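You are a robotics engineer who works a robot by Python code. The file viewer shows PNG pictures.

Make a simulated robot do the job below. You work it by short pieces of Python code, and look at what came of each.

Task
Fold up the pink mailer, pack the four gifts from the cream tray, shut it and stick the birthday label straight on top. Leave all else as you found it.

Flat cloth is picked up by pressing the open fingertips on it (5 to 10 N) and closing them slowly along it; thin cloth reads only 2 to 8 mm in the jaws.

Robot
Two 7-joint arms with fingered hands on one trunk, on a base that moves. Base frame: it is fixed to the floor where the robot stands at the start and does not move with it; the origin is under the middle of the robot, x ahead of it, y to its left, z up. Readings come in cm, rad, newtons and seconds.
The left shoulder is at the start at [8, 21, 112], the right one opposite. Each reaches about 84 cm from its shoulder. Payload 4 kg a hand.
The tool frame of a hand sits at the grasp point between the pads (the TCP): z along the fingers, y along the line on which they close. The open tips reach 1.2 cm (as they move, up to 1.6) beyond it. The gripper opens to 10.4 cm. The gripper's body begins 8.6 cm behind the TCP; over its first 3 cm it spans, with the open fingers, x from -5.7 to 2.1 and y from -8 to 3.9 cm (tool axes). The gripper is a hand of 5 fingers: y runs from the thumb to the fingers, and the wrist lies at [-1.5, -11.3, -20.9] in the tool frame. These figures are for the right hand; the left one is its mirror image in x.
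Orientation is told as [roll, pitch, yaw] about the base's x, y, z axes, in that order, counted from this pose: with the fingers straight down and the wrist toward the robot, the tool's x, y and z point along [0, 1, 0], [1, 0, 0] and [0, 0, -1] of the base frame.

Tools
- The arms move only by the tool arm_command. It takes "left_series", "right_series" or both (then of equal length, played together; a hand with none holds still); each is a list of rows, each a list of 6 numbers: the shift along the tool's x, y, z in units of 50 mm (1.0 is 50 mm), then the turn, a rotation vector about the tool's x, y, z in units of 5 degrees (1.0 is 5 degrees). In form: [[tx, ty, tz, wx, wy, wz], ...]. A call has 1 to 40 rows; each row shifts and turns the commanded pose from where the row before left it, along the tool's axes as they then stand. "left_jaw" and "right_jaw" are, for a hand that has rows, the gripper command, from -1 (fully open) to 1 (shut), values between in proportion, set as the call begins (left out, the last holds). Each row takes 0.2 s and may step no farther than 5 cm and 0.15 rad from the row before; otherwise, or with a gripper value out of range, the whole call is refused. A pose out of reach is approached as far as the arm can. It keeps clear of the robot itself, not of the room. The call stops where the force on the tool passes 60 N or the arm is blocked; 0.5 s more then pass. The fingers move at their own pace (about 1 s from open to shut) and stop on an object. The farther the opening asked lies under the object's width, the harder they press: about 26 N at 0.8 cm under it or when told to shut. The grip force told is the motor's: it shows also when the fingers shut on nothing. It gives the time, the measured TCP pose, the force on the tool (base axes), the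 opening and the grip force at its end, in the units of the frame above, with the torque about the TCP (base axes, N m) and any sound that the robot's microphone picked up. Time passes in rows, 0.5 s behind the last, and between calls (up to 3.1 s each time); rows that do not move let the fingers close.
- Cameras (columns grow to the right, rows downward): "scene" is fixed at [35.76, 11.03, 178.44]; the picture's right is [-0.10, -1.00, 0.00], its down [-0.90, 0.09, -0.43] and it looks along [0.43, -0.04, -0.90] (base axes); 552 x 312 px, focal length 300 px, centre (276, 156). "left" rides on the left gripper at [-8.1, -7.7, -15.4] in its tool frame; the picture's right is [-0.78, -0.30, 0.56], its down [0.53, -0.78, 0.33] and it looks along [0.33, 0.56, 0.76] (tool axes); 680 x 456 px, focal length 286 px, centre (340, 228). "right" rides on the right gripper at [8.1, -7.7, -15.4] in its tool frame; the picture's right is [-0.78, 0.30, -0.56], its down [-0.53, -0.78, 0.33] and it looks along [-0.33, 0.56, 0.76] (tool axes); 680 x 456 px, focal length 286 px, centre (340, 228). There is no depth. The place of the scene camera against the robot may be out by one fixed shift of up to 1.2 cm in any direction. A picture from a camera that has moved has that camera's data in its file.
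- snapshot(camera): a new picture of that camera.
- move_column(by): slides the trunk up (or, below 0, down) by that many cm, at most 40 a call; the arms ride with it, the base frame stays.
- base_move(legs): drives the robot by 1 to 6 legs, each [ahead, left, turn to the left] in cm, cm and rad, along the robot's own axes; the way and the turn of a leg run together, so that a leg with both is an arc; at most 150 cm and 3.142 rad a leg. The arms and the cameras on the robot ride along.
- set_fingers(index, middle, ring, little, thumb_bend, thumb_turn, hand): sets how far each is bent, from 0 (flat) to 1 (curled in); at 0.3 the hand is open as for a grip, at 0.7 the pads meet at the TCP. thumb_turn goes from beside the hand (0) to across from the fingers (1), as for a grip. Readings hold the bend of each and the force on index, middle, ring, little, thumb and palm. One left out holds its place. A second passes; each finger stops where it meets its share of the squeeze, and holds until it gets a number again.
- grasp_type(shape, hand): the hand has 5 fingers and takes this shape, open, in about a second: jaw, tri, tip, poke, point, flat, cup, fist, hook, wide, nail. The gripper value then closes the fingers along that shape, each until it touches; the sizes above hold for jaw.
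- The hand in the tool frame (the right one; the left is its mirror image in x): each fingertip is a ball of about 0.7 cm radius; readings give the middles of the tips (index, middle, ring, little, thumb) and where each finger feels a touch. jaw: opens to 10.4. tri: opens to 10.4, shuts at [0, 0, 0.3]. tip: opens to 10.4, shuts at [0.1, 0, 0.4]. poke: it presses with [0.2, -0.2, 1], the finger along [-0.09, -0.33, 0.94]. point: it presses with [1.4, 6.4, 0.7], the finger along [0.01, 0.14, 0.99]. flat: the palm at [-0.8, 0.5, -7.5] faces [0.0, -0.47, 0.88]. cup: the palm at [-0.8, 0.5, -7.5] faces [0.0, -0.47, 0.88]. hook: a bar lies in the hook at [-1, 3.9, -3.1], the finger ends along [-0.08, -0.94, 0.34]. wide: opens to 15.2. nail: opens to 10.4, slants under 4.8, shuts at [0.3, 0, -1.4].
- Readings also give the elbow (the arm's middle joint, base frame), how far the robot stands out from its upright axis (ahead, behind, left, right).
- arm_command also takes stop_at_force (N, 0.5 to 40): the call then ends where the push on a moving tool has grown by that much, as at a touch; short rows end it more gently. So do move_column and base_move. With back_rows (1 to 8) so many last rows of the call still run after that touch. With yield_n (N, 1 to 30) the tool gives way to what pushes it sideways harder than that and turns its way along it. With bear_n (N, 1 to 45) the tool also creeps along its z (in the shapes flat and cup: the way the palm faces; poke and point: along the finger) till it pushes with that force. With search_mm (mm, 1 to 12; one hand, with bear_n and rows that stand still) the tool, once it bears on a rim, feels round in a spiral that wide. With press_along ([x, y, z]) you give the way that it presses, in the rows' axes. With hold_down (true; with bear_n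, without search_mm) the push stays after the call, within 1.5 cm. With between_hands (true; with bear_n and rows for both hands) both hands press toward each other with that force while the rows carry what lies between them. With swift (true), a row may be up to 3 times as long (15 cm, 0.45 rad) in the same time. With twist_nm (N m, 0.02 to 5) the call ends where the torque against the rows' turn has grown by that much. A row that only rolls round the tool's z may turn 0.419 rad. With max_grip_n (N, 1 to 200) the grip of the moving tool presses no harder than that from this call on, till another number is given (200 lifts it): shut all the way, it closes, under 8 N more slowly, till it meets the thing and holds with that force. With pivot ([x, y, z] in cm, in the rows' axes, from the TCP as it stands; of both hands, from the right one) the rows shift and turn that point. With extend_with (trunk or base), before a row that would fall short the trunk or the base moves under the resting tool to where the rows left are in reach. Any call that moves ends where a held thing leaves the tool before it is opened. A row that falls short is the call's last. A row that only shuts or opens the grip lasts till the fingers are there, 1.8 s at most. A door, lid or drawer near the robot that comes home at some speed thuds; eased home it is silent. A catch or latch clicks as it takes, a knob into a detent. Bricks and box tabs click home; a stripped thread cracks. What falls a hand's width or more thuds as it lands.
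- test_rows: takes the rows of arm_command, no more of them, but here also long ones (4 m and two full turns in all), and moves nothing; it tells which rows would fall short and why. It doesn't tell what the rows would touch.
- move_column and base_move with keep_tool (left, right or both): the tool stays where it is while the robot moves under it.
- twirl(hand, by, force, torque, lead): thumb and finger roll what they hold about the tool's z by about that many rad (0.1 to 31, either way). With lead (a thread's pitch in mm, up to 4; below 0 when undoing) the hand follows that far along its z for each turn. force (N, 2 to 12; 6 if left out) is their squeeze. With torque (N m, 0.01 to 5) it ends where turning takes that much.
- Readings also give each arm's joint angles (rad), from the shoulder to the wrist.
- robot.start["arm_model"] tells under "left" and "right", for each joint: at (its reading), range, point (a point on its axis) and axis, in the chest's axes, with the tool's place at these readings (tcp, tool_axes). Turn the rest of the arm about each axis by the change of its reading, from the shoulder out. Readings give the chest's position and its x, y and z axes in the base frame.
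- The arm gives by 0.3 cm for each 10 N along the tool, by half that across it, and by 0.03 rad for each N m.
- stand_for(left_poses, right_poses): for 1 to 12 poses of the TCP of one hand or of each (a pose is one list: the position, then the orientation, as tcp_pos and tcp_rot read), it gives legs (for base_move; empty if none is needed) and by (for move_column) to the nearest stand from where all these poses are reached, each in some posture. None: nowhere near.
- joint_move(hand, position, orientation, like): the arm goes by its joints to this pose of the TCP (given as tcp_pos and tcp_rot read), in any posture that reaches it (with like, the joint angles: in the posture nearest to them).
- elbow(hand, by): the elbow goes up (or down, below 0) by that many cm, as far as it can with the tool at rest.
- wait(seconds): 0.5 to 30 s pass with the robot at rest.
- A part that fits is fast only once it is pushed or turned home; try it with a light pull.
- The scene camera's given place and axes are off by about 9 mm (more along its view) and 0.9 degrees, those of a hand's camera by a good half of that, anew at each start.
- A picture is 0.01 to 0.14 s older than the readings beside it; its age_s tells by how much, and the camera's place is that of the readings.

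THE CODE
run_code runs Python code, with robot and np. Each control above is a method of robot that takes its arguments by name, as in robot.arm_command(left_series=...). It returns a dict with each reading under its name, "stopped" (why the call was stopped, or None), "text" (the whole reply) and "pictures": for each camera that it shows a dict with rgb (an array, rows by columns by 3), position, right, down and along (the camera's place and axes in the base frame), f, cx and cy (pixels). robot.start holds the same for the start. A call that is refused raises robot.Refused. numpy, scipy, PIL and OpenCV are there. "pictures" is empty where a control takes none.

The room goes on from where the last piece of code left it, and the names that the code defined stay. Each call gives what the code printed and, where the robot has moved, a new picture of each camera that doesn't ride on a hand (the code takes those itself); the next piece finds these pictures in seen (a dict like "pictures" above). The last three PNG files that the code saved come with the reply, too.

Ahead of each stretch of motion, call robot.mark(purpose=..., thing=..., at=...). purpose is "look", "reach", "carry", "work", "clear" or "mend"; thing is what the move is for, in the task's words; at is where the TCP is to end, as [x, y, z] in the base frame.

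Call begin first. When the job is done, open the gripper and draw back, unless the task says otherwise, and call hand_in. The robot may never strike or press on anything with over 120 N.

Request:
begin()

```text
The code runs in /workdir/runs/start0.
time_s: 0.0
left_tcp_pos: [52.35, 27.23, 92.24]
left_tcp_rot: [0.0, 0.001, 0.0]
left_ft_force: [-0.1, 0.6, -0.3]
left_wrist_torque: [0.01, 0.0, 0.04]
left_gripper_width: 10.38
left_finger_force: 0.1
left_shape: jaw
left_bend: [0.3, 0.3, 0.3, 0.3, 0.3, 0.97]
left_finger forces: [0.1, 0.0, 0.0, 0.1, 0.1, 0.0]
left_fingertips: [[-0.6, 5.84, 0.24], [1.05, 5.98, 0.41], [2.78, 6.09, -0.03], [4.32, 5.7, -1.85], [0.06, -5.9, 0.18]]
left_joint angles: [0.232, 0.7, -0.003, 1.824, 0.147, -1.885, -0.138]
left_elbow: [25.32, 24.95, 87.76]
right_tcp_pos: [50.7, -24.7, 94.48]
right_tcp_rot: [0.001, 0.002, 0.0]
right_ft_force: [-0.1, -0.2, -0.2]
right_wrist_torque: [-0.02, 0.02, 0.04]
right_gripper_width: 10.35
right_finger_force: 0.1
right_shape: jaw
right_bend: [0.3, 0.3, 0.3, 0.3, 0.3, 0.97]
right_finger forces: [0.1, 0.1, 0.0, 0.0, 0.1, 0.1]
right_fingertips: [[0.68, 5.81, 0.27], [-1.1, 5.95, 0.38], [-2.81, 5.9, -0.01], [-4.28, 5.7, -1.98], [0.04, -5.89, 0.21]]
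right_joint angles: [0.066, 0.74, 0.122, 1.899, 0.031, -1.998, -0.161]
right_elbow: [26.61, -21.99, 88.63]
trunk travel left (down, up): [-49.5, 34.5]
robot x, y, heading: [0.29, 0.16, 0.001]
stands out: [59.9, 27.0, 33.4, 30.9]
chest position: [0.33, -0.0, 111.98]
chest axes: [[1.0, 0.0, -0.0027], [0.0, 1.0, -0.0001], [0.0027, 0.0001, 1.0]]
at 0 s; pictures: scene
```

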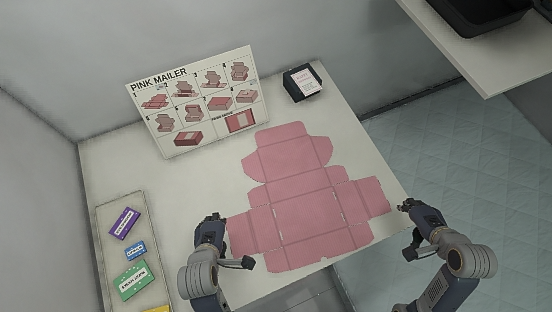

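```python
import numpy as np, cv2, json
from PIL import Image
print(robot.start.keys())
print(robot.start['text'][:200])
p=robot.start['pictures']['scene']
for k,v in p.items():
    if k!='rgb': print(k,v)
im=Image.fromarray(p['rgb']); im.resize((552*3,312*3),Image.LANCZOS).save('scene3.png')
l=robot.snapshot(camera='left'); r=robot.snapshot(camera='right')
print(l.keys())
Image.fromarray(l['pictures']['left']['rgb']).resize((1360,912),Image.LANCZOS).save('l.png')
Image.fromarray(r['pictures']['right']['rgb']).resize((1360,912),Image.LANCZOS).save('r.png')
print(json.dumps(robot.start['arm_model'],default=str))
```

```text
dict_keys(['stopped', 'text', 'time_s', 'left_tcp_pos', 'left_tcp_rot', 'left_ft_force', 'left_wrist_torque', 'left_gripper_width', 'left_finger_force', 'left_shape', 'left_bend', 'left_finger forces', 'left_fingertips', 'left_joint angles', 'left_elbow', 'right_tcp_pos', 'right_tcp_rot', 'right_ft_force', 'right_wrist_torque', 'right_gripper_width', 'right_finger_force', 'right_shape', 'right_bend', 'right_finger forces', 'right_fingertips', 'right_joint angles', 'right_elbow', 'trunk travel left (down, up)', 'robot x, y, heading', 'stands out', 'chest position', 'chest axes', 'pictures', 'arm_model'])
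time_s: 0.0
left_tcp_pos: [52.35, 27.23, 92.24]
left_tcp_rot: [0.0, 0.001, 0.0]
left_ft_force: [-0.1, 0.6, -0.3]
left_wrist_torque: [0.01, 0.0, 0.04]
left_gripper_width: 10.38
left_finger_force: 0.1
l
position [ 35.76  11.03 178.44]
right [-0.0959 -0.9954  0.    ]
down [-0.8987  0.0866 -0.4299]
along [ 0.4279 -0.0412 -0.9029]
f 300.0
cx 276.0
cy 156.0
age_s 0.072
dict_keys(['stopped', 'text', 'taken', 'pictures'])
{"left": {"at": [0.23283, 0.69935, -0.00349, 1.82317, 0.14713, -1.88461, -0.13771], "range": [[-1.8675, 1.8675], [-1.15192, 2.16421], [-2.56563, 2.56563], [0.03491, 2.56563], [-2.86234, 2.86234], [-2.00713, 2.00713], [-3.00197, 3.00197]], "point": [[7.68, 20.99, 7.03], [7.7, 20.99, 0.03], [13.35, 22.32, -6.84], [25.06, 25.1, -24.16], [28.88, 25.98, -15.17], [40.37, 28.64, 1.47], [44.6, 28.64, -4.1]], "axis": [[-0.0027, -0.0001, 1.0], [0.2307, -0.973, 0.0005], [-0.6284, -0.1486, 0.7635], [0.2281, -0.9736, -0.0018], [-0.5632, -0.1304, -0.816], [0.1092, -0.9906, 0.083], [-0.6053, 0.0, 0.796]], "slides": [false, false, false, false, false, false, false], "tcp": [51.81, 27.14, -19.4], "tool_axes": [[0.0001, 1.0, 0.0001], [1.0, -0.0001, 0.0044], [0.0044, 0.0001, -1.0]]}, "right": {"at": [0.06632, 0.74072, 0.12165, 1.89944, 0.03124, -1.99788, -0.16057], "range": [[-1.8675, 1.8675], [-1.15192, 2.16421], [-2.56563, 2.56563], [0.03491, 2.56563], [-2.86234, 2.86234], [-2.00713, 2.00713], [-3.00197, 3.00197]], "point": [[7.68, -21.01, 7.03], [7.7, -21.01, 0.03], [13.77, -21.42, -6.6], [26.51, -22.01, -23.4], [29.23, -23.22, -14.06], [38.7, -26.2, 3.76], [42.94, -26.2, -1.81]], "axis": [[0.0027, 0.0001, -1.0], [-0.0663, -0.9978, -0.0003], [0.6753, -0.0446, -0.7362], [-0.1548, -0.9845, -0.0824], [0.4645, -0.1461, 0.8734], [-0.1276, -0.987, -0.0973], [0.6053, 0.0002, -0.796]],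 "slides": [false, false, false, false, false, false, false], "tcp": [50.14, -24.7, -17.11], "tool_axes": [[0.0003, 1.0, 0.0006], [1.0, -0.0003, 0.0043], [0.0043, 0.0005, -1.0]]}}
at 0 s; pictures: scene3.png, l.png, r.png
```

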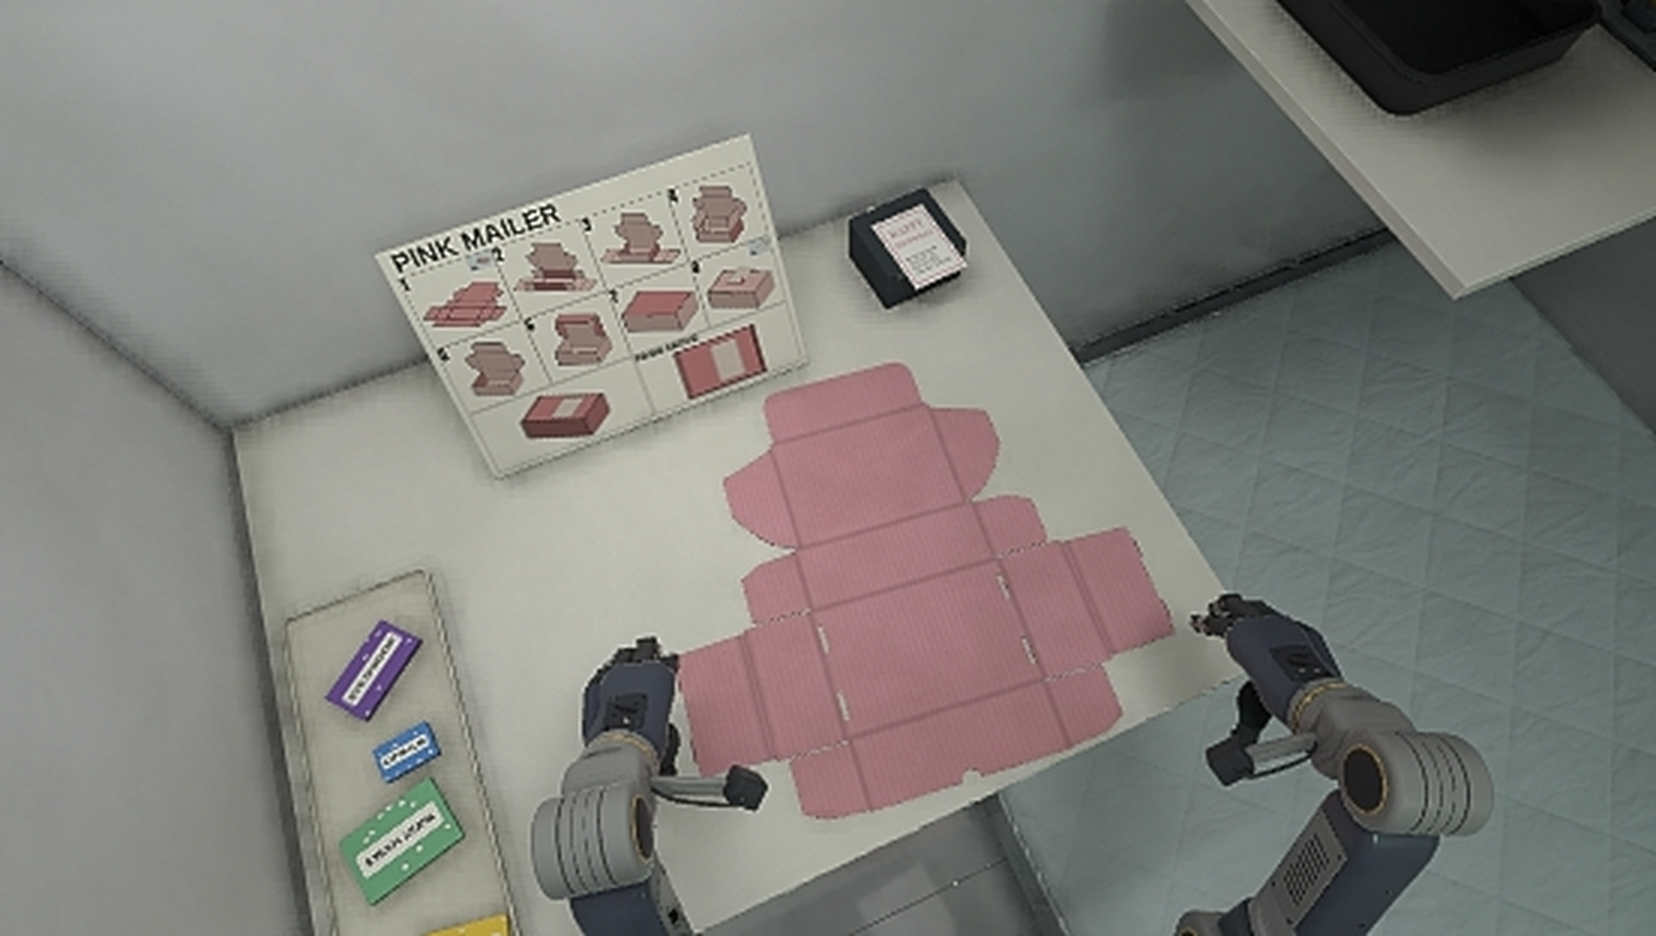

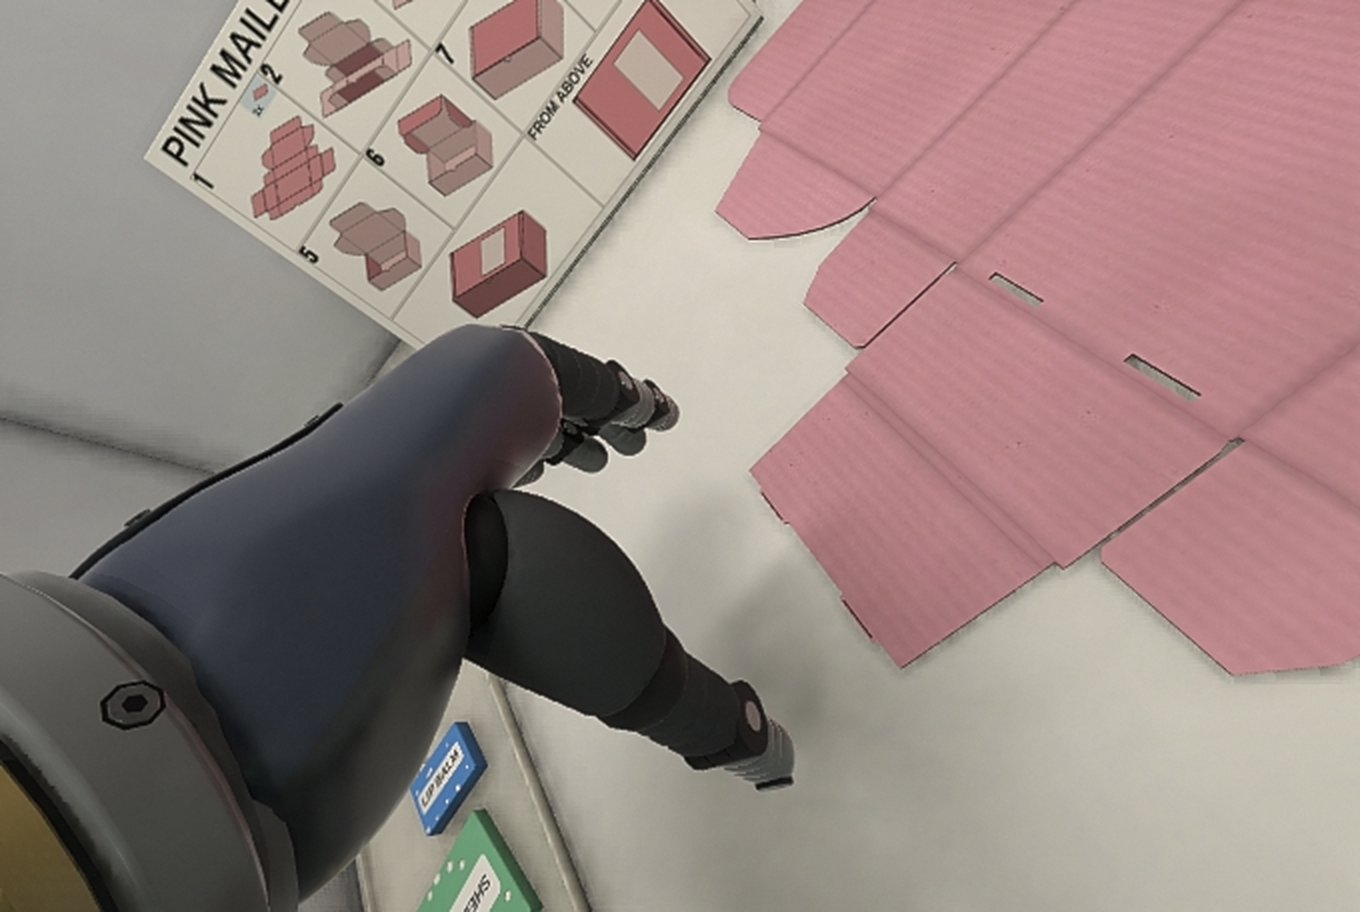

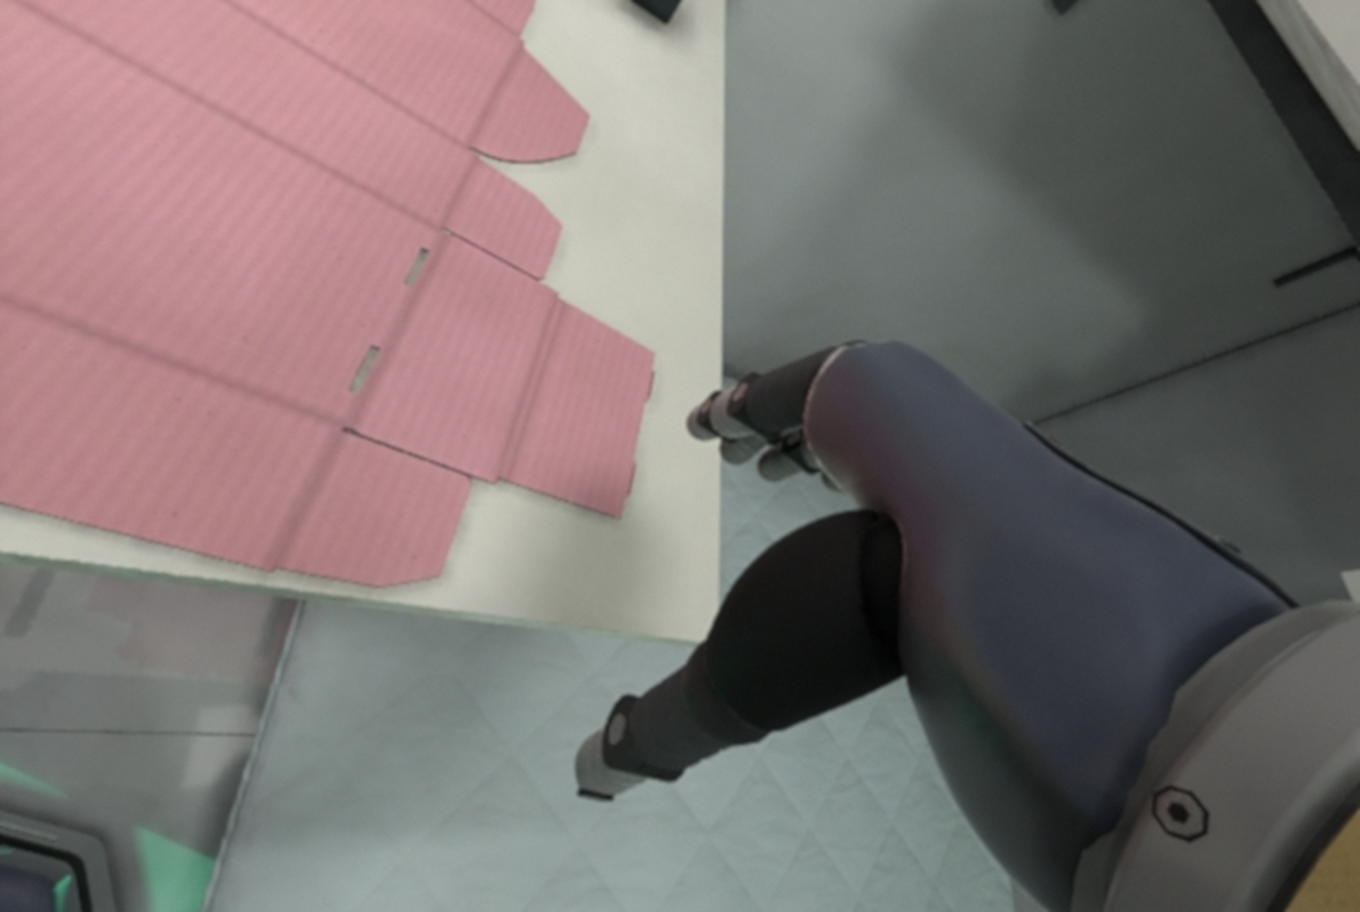

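```python
S0=robot.start['pictures']['scene']; L0=l['pictures']['left']; R0=r['pictures']['right']
for c in (L0,R0):
    print({k:v for k,v in c.items() if k!='rgb'})
def crop(c,x0,y0,x1,y1,s,name):
    rgb=c['rgb'] if isinstance(c,dict) else c
    Image.fromarray(rgb[y0:y1,x0:x1]).resize((int((x1-x0)*s),int((y1-y0)*s)),Image.BICUBIC).save(name)
crop(L0,60,0,400,180,4.5,'a.png')
crop(S0,120,40,280,165,9,'b.png')
# average of several scene pictures
acc=[robot.snapshot(camera='scene')['pictures']['scene']['rgb'].astype(float) for i in range(8)]
Sa=dict(S0); Sa['rgb']=np.mean(acc,0).round().astype(np.uint8)
crop(Sa,120,40,280,165,9,'b.png')
crop(Sa,265,50,340,115,14,'c.png')
```

```text
{'position': array([ 44.56,  19.25, 107.81]), 'right': array([-0.2967, -0.7757, -0.5569]), 'down': array([-0.777 ,  0.5352, -0.3315]), 'along': array([ 0.5552,  0.3343, -0.7616]), 'f': 286.4, 'cx': 340.0, 'cy': 228.0, 'age_s': 0.045}
{'position': array([ 43.16, -16.37, 110.09]), 'right': array([ 0.2965, -0.776 ,  0.5567]), 'down': array([-0.778 , -0.5343, -0.3306]), 'along': array([ 0.554 , -0.3351, -0.7621]), 'f': 286.4, 'cx': 340.0, 'cy': 228.0, 'age_s': 0.054}
at 0 s; pictures: a.png, b.png, c.png
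```

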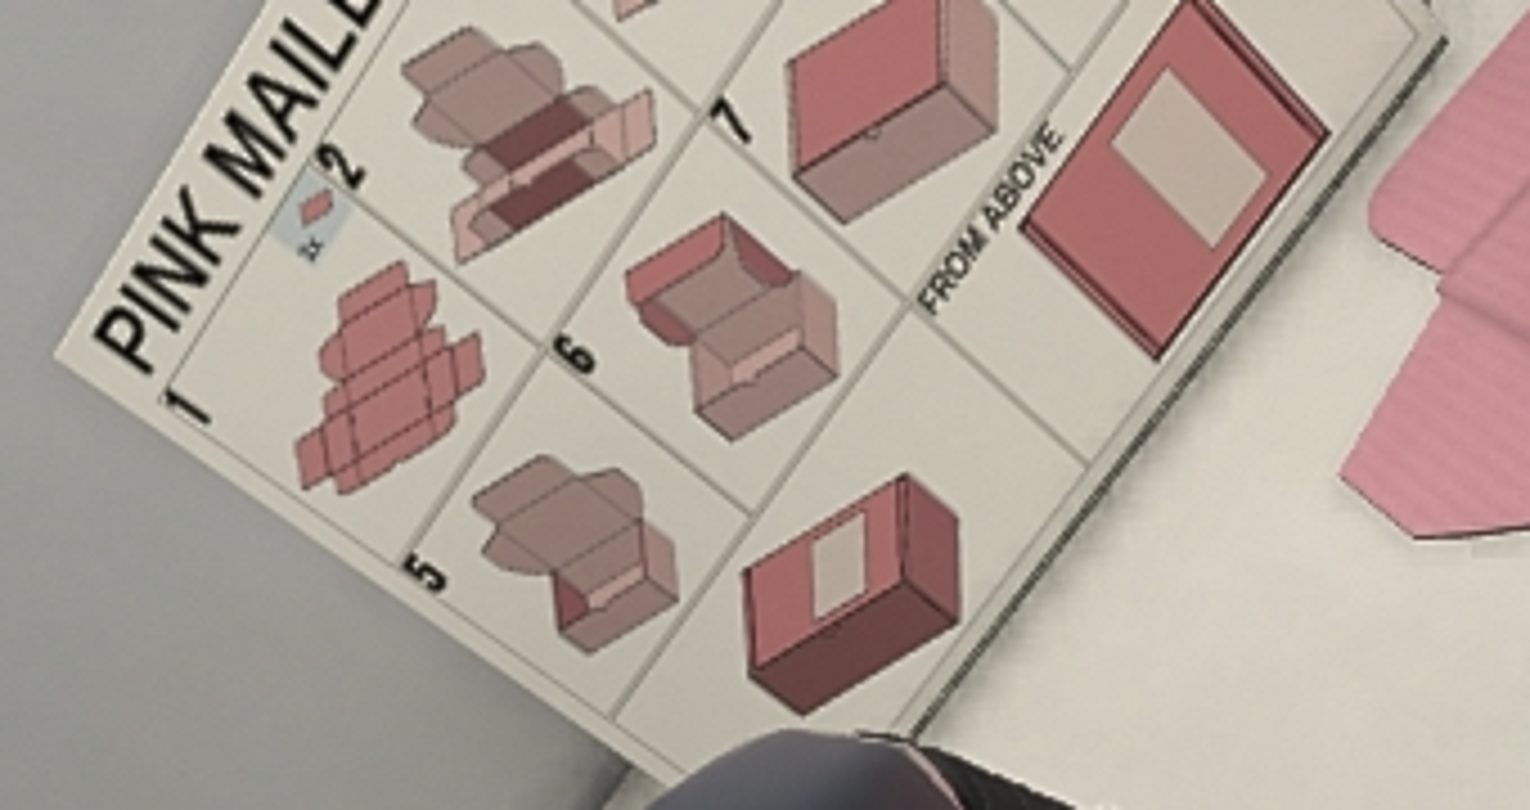

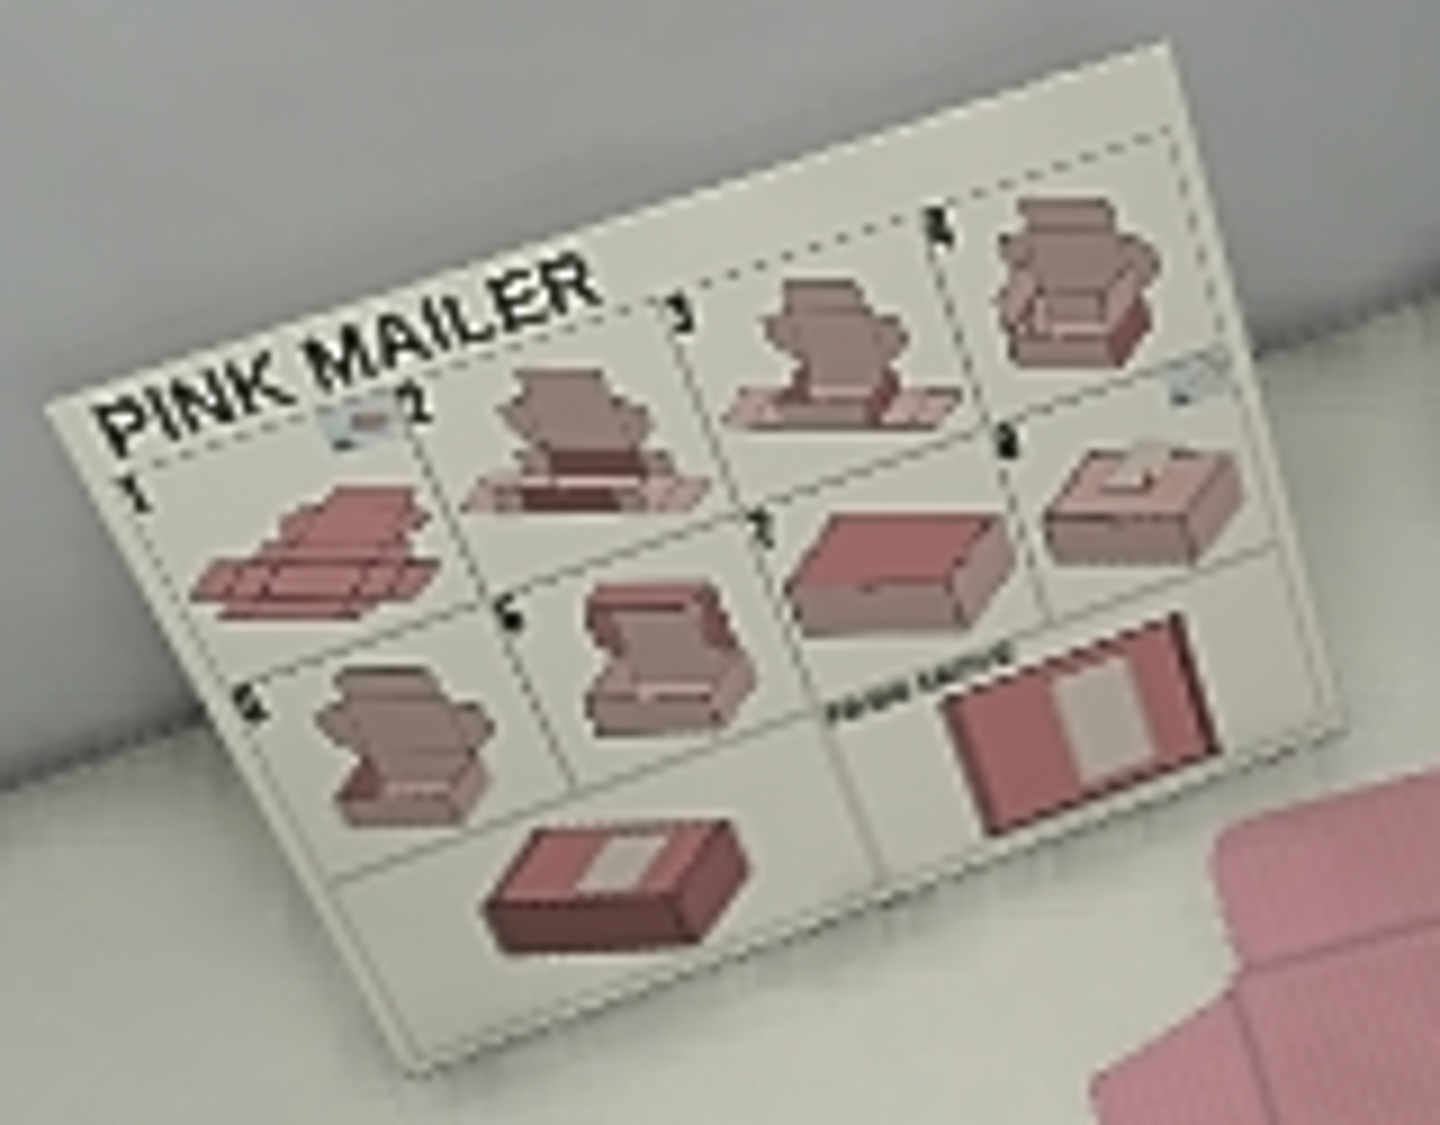

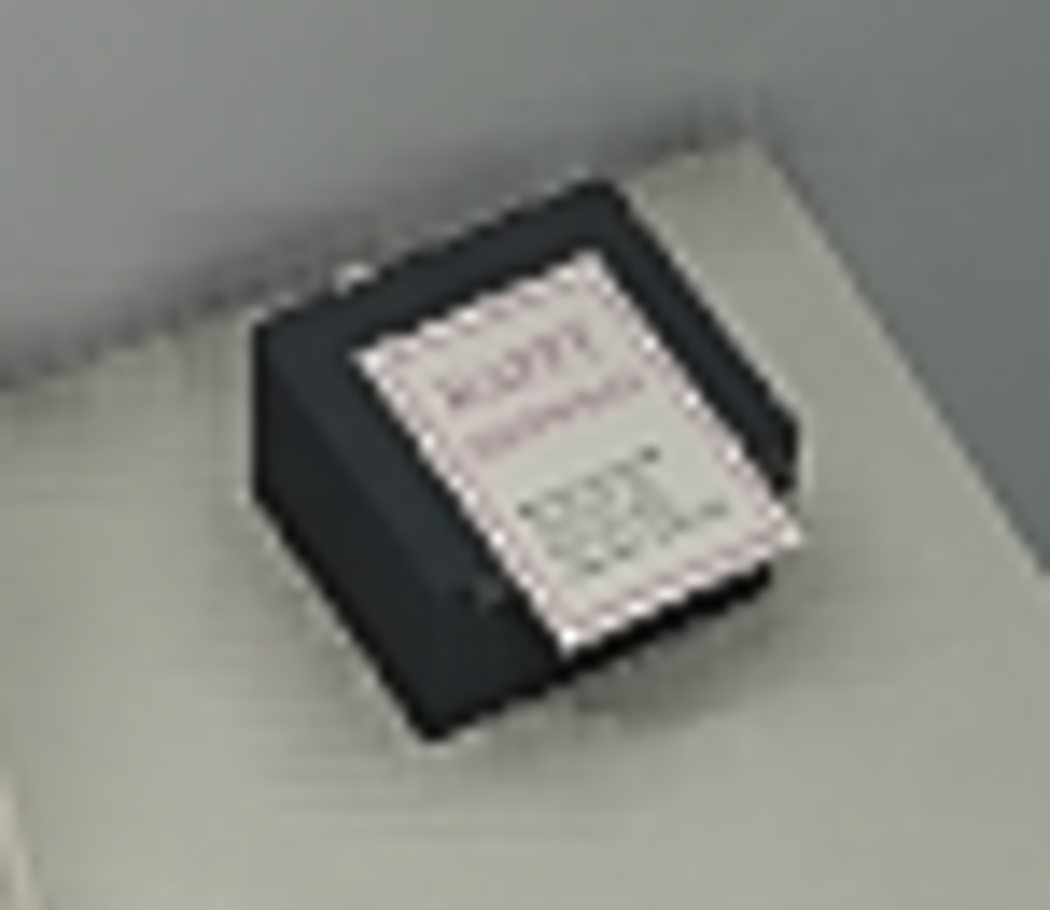

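```python
def ray(c,u,v):
    d=np.array(c['along'])+(u-c['cx'])/c['f']*np.array(c['right'])+(v-c['cy'])/c['f']*np.array(c['down'])
    return np.array(c['position'],float), d/np.linalg.norm(d)
def onz(c,u,v,z):
    o,d=ray(c,u,v); return o+d*(z-o[2])/d[2]
def tri(*obs):
    A=np.zeros((3,3));b=np.zeros(3)
    for c,u,v in obs:
        o,d=ray(c,u,v); M=np.eye(3)-np.outer(d,d); A+=M;b+=M@o
    p=np.linalg.solve(A,b)
    e=[np.linalg.norm(np.cross(p-ray(c,u,v)[0],ray(c,u,v)[1])) for c,u,v in obs]
    return p.round(2),np.round(e,2)
def proj(c,P):
    P=np.asarray(P,float)-np.array(c['position'])
    z=P@np.array(c['along'])
    return np.stack([c['cx']+c['f']*(P@np.array(c['right']))/z, c['cy']+c['f']*(P@np.array(c['down']))/z],-1)
print(tri((L0,955/2,265/2),(S0,810/3,610/3)))
print(tri((L0,1240/2,440/2),(S0,848/3,741/3)))
print(tri((L0,875/2,200/2),(S0,797/3,548/3)))
print(tri((L0,902/2,667/2),(S0,700/3,777/3)))
print(tri((R0,445/2,230/2),(S0,998/3,558/3)))
print(tri((R0,345/2,429/2),(S0,1044/3,679/3)))
print(tri((R0,620/2,517/2),(S0,1173/3,632/3)))
print(tri((R0,654/2,353/2),(S0,1128/3,527/3)))
print(tri((R0,473/2,149/2),(S0,971/3,501/3)))
def avg(cam,n=6):
    ps=[robot.snapshot(camera=cam)['pictures'][cam] for i in range(n)]
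    c=dict(ps[-1]); c['rgb']=np.mean([p['rgb'].astype(float) for p in ps],0).round().astype(np.uint8); return c
La=avg('left');Ra=avg('right')
def ortho(c,z,x0,x1,y0,y1,s=12,grid=5):
    H=int((x1-x0)*s);W=int((y1-y0)*s)
    X=x1-(np.arange(H)+.5)/s; Y=y1-(np.arange(W)+.5)/s
    P=np.stack(np.broadcast_arrays(X[:,None],Y[None,:],np.full((1,1),z)),-1)
    uv=proj(c,P).astype(np.float32)-0.5
    im=cv2.remap(c['rgb'],uv[...,0],uv[...,1],cv2.INTER_CUBIC)
    if grid:
        for x in np.arange(np.ceil(x0/grid)*grid,x1,grid):
            yy=int((x1-x)*s); cv2.line(im,(0,yy),(12,yy),(255,0,0),1); cv2.putText(im,'%g'%x,(14,yy+4),0,.4,(255,0,0),1)
            for y in np.arange(np.ceil(y0/grid)*grid,y1,grid):
                cv2.circle(im,(int((y1-y)*s),yy),1,(0,0,255),-1)
        for y in np.arange(np.ceil(y0/grid)*grid,y1,grid):
            xx=int((y1-y)*s); cv2.line(im,(xx,0),(xx,12),(255,0,0),1); cv2.putText(im,'%g'%y,(xx-8,24),0,.4,(255,0,0),1)
    return im
```

```text
(array([66.3 , 11.16, 77.29]), array([1.05, 1.05]))
(array([51.84,  7.35, 72.89]), array([0.44, 0.44]))
(array([73.5 , 12.1 , 78.35]), array([1.04, 1.04]))
(array([ 45.46,  20.55, 101.59]), array([0.03, 0.03]))
(array([ 67.57, -10.67,  82.59]), array([0.83, 0.83]))
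(array([ 53.56, -13.09,  84.43]), array([0.43, 0.43]))
(array([ 57.65, -27.47,  82.74]), array([1.12, 1.12]))
(array([ 70.25, -25.62,  81.93]), array([1.35, 1.35]))
(array([74.89, -8.74, 82.09]), array([0.98, 0.98]))
at 0 s; pictures: none, as the robot has not moved
```

```python
z=79
Image.fromarray(ortho(La,z,35,105,-35,35,14)).save('a.png')
Image.fromarray(ortho(Ra,z,35,105,-35,35,14)).save('b.png')
Image.fromarray(ortho(Sa,z,25,125,-40,70,11)).save('c.png')
```

```text
at 0 s; pictures: a.png, b.png, c.png
```

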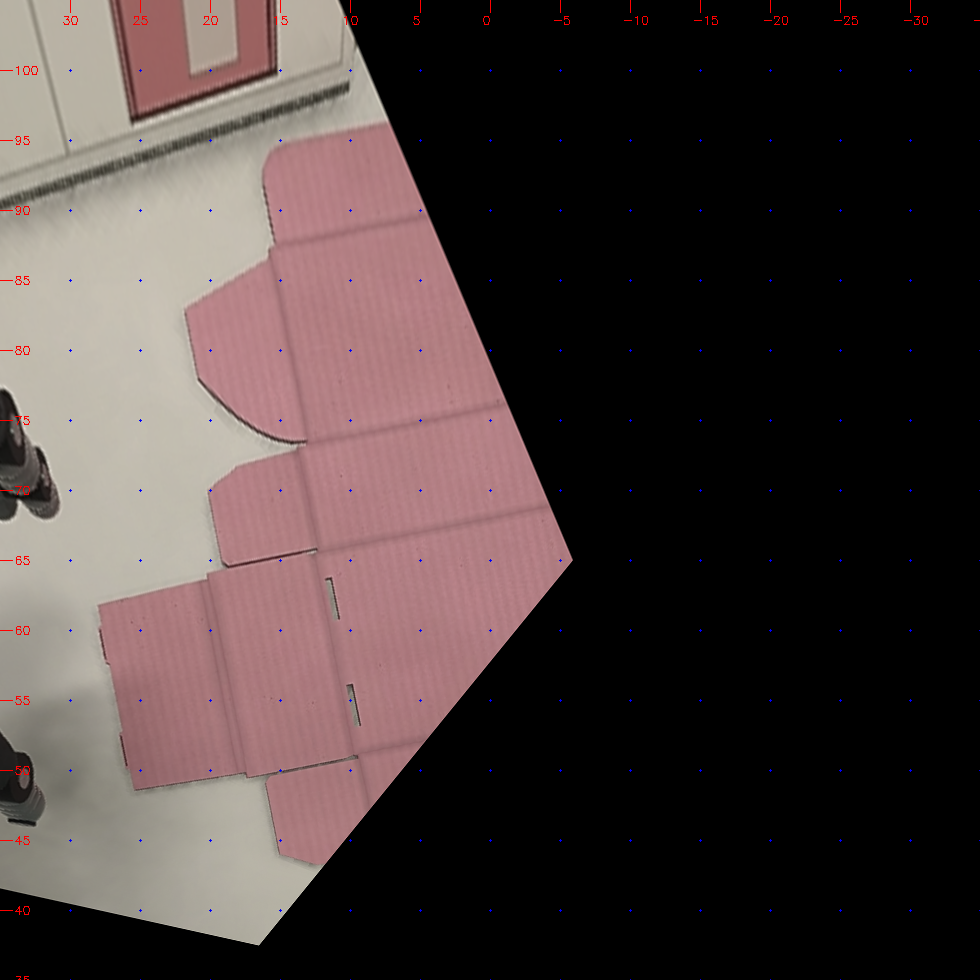

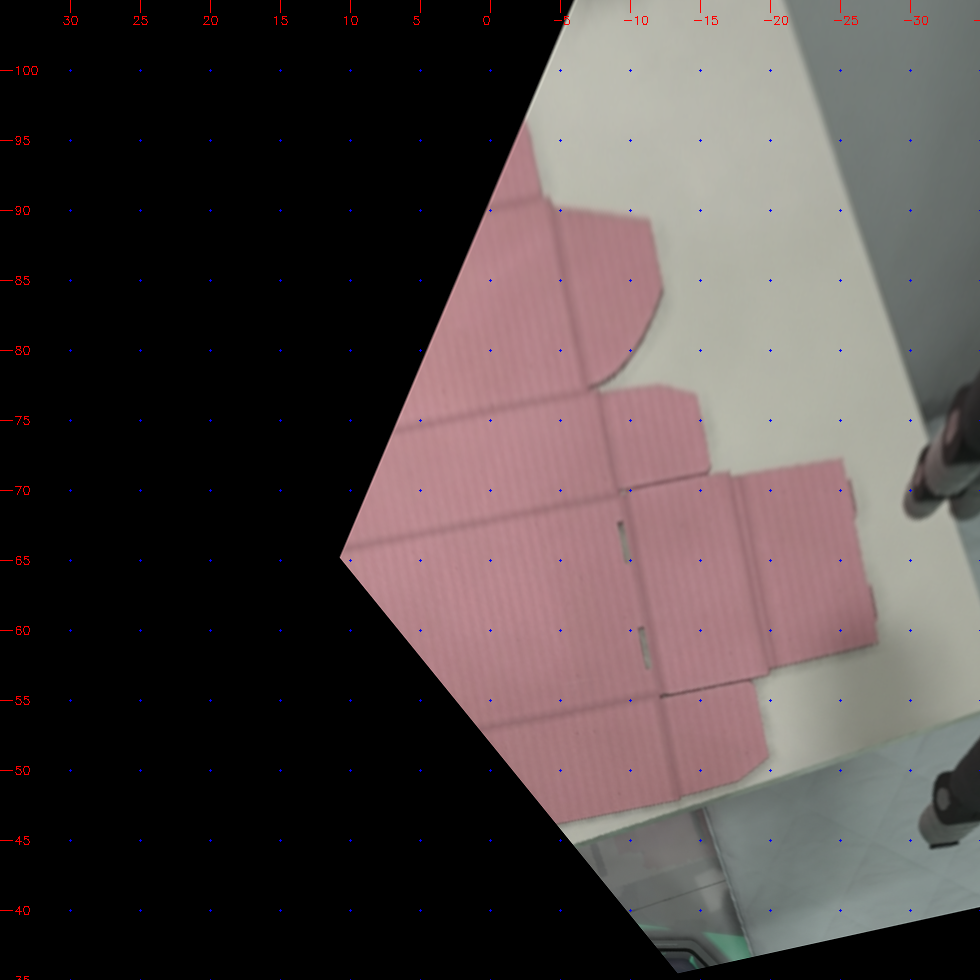

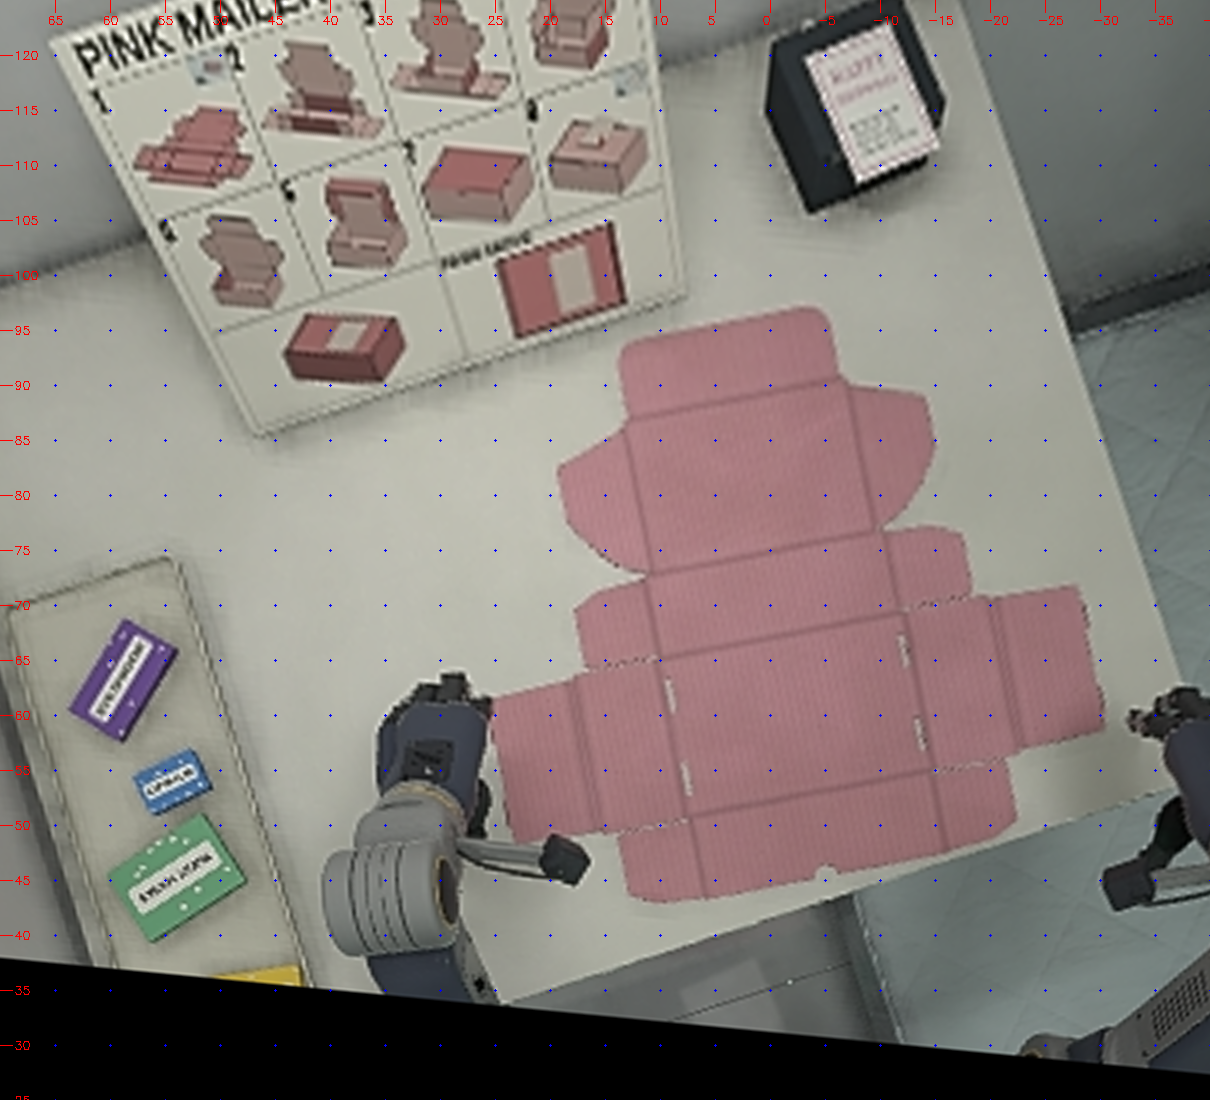

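```python
crop(La,350,40,680,345,4.5,'a.png')
crop(Ra,100,0,380,310,4.5,'b.png')
crop(Sa,215,110,400,285,8,'c.png')
```

```text
at 0 s; pictures: a.png, b.png, c.png
```

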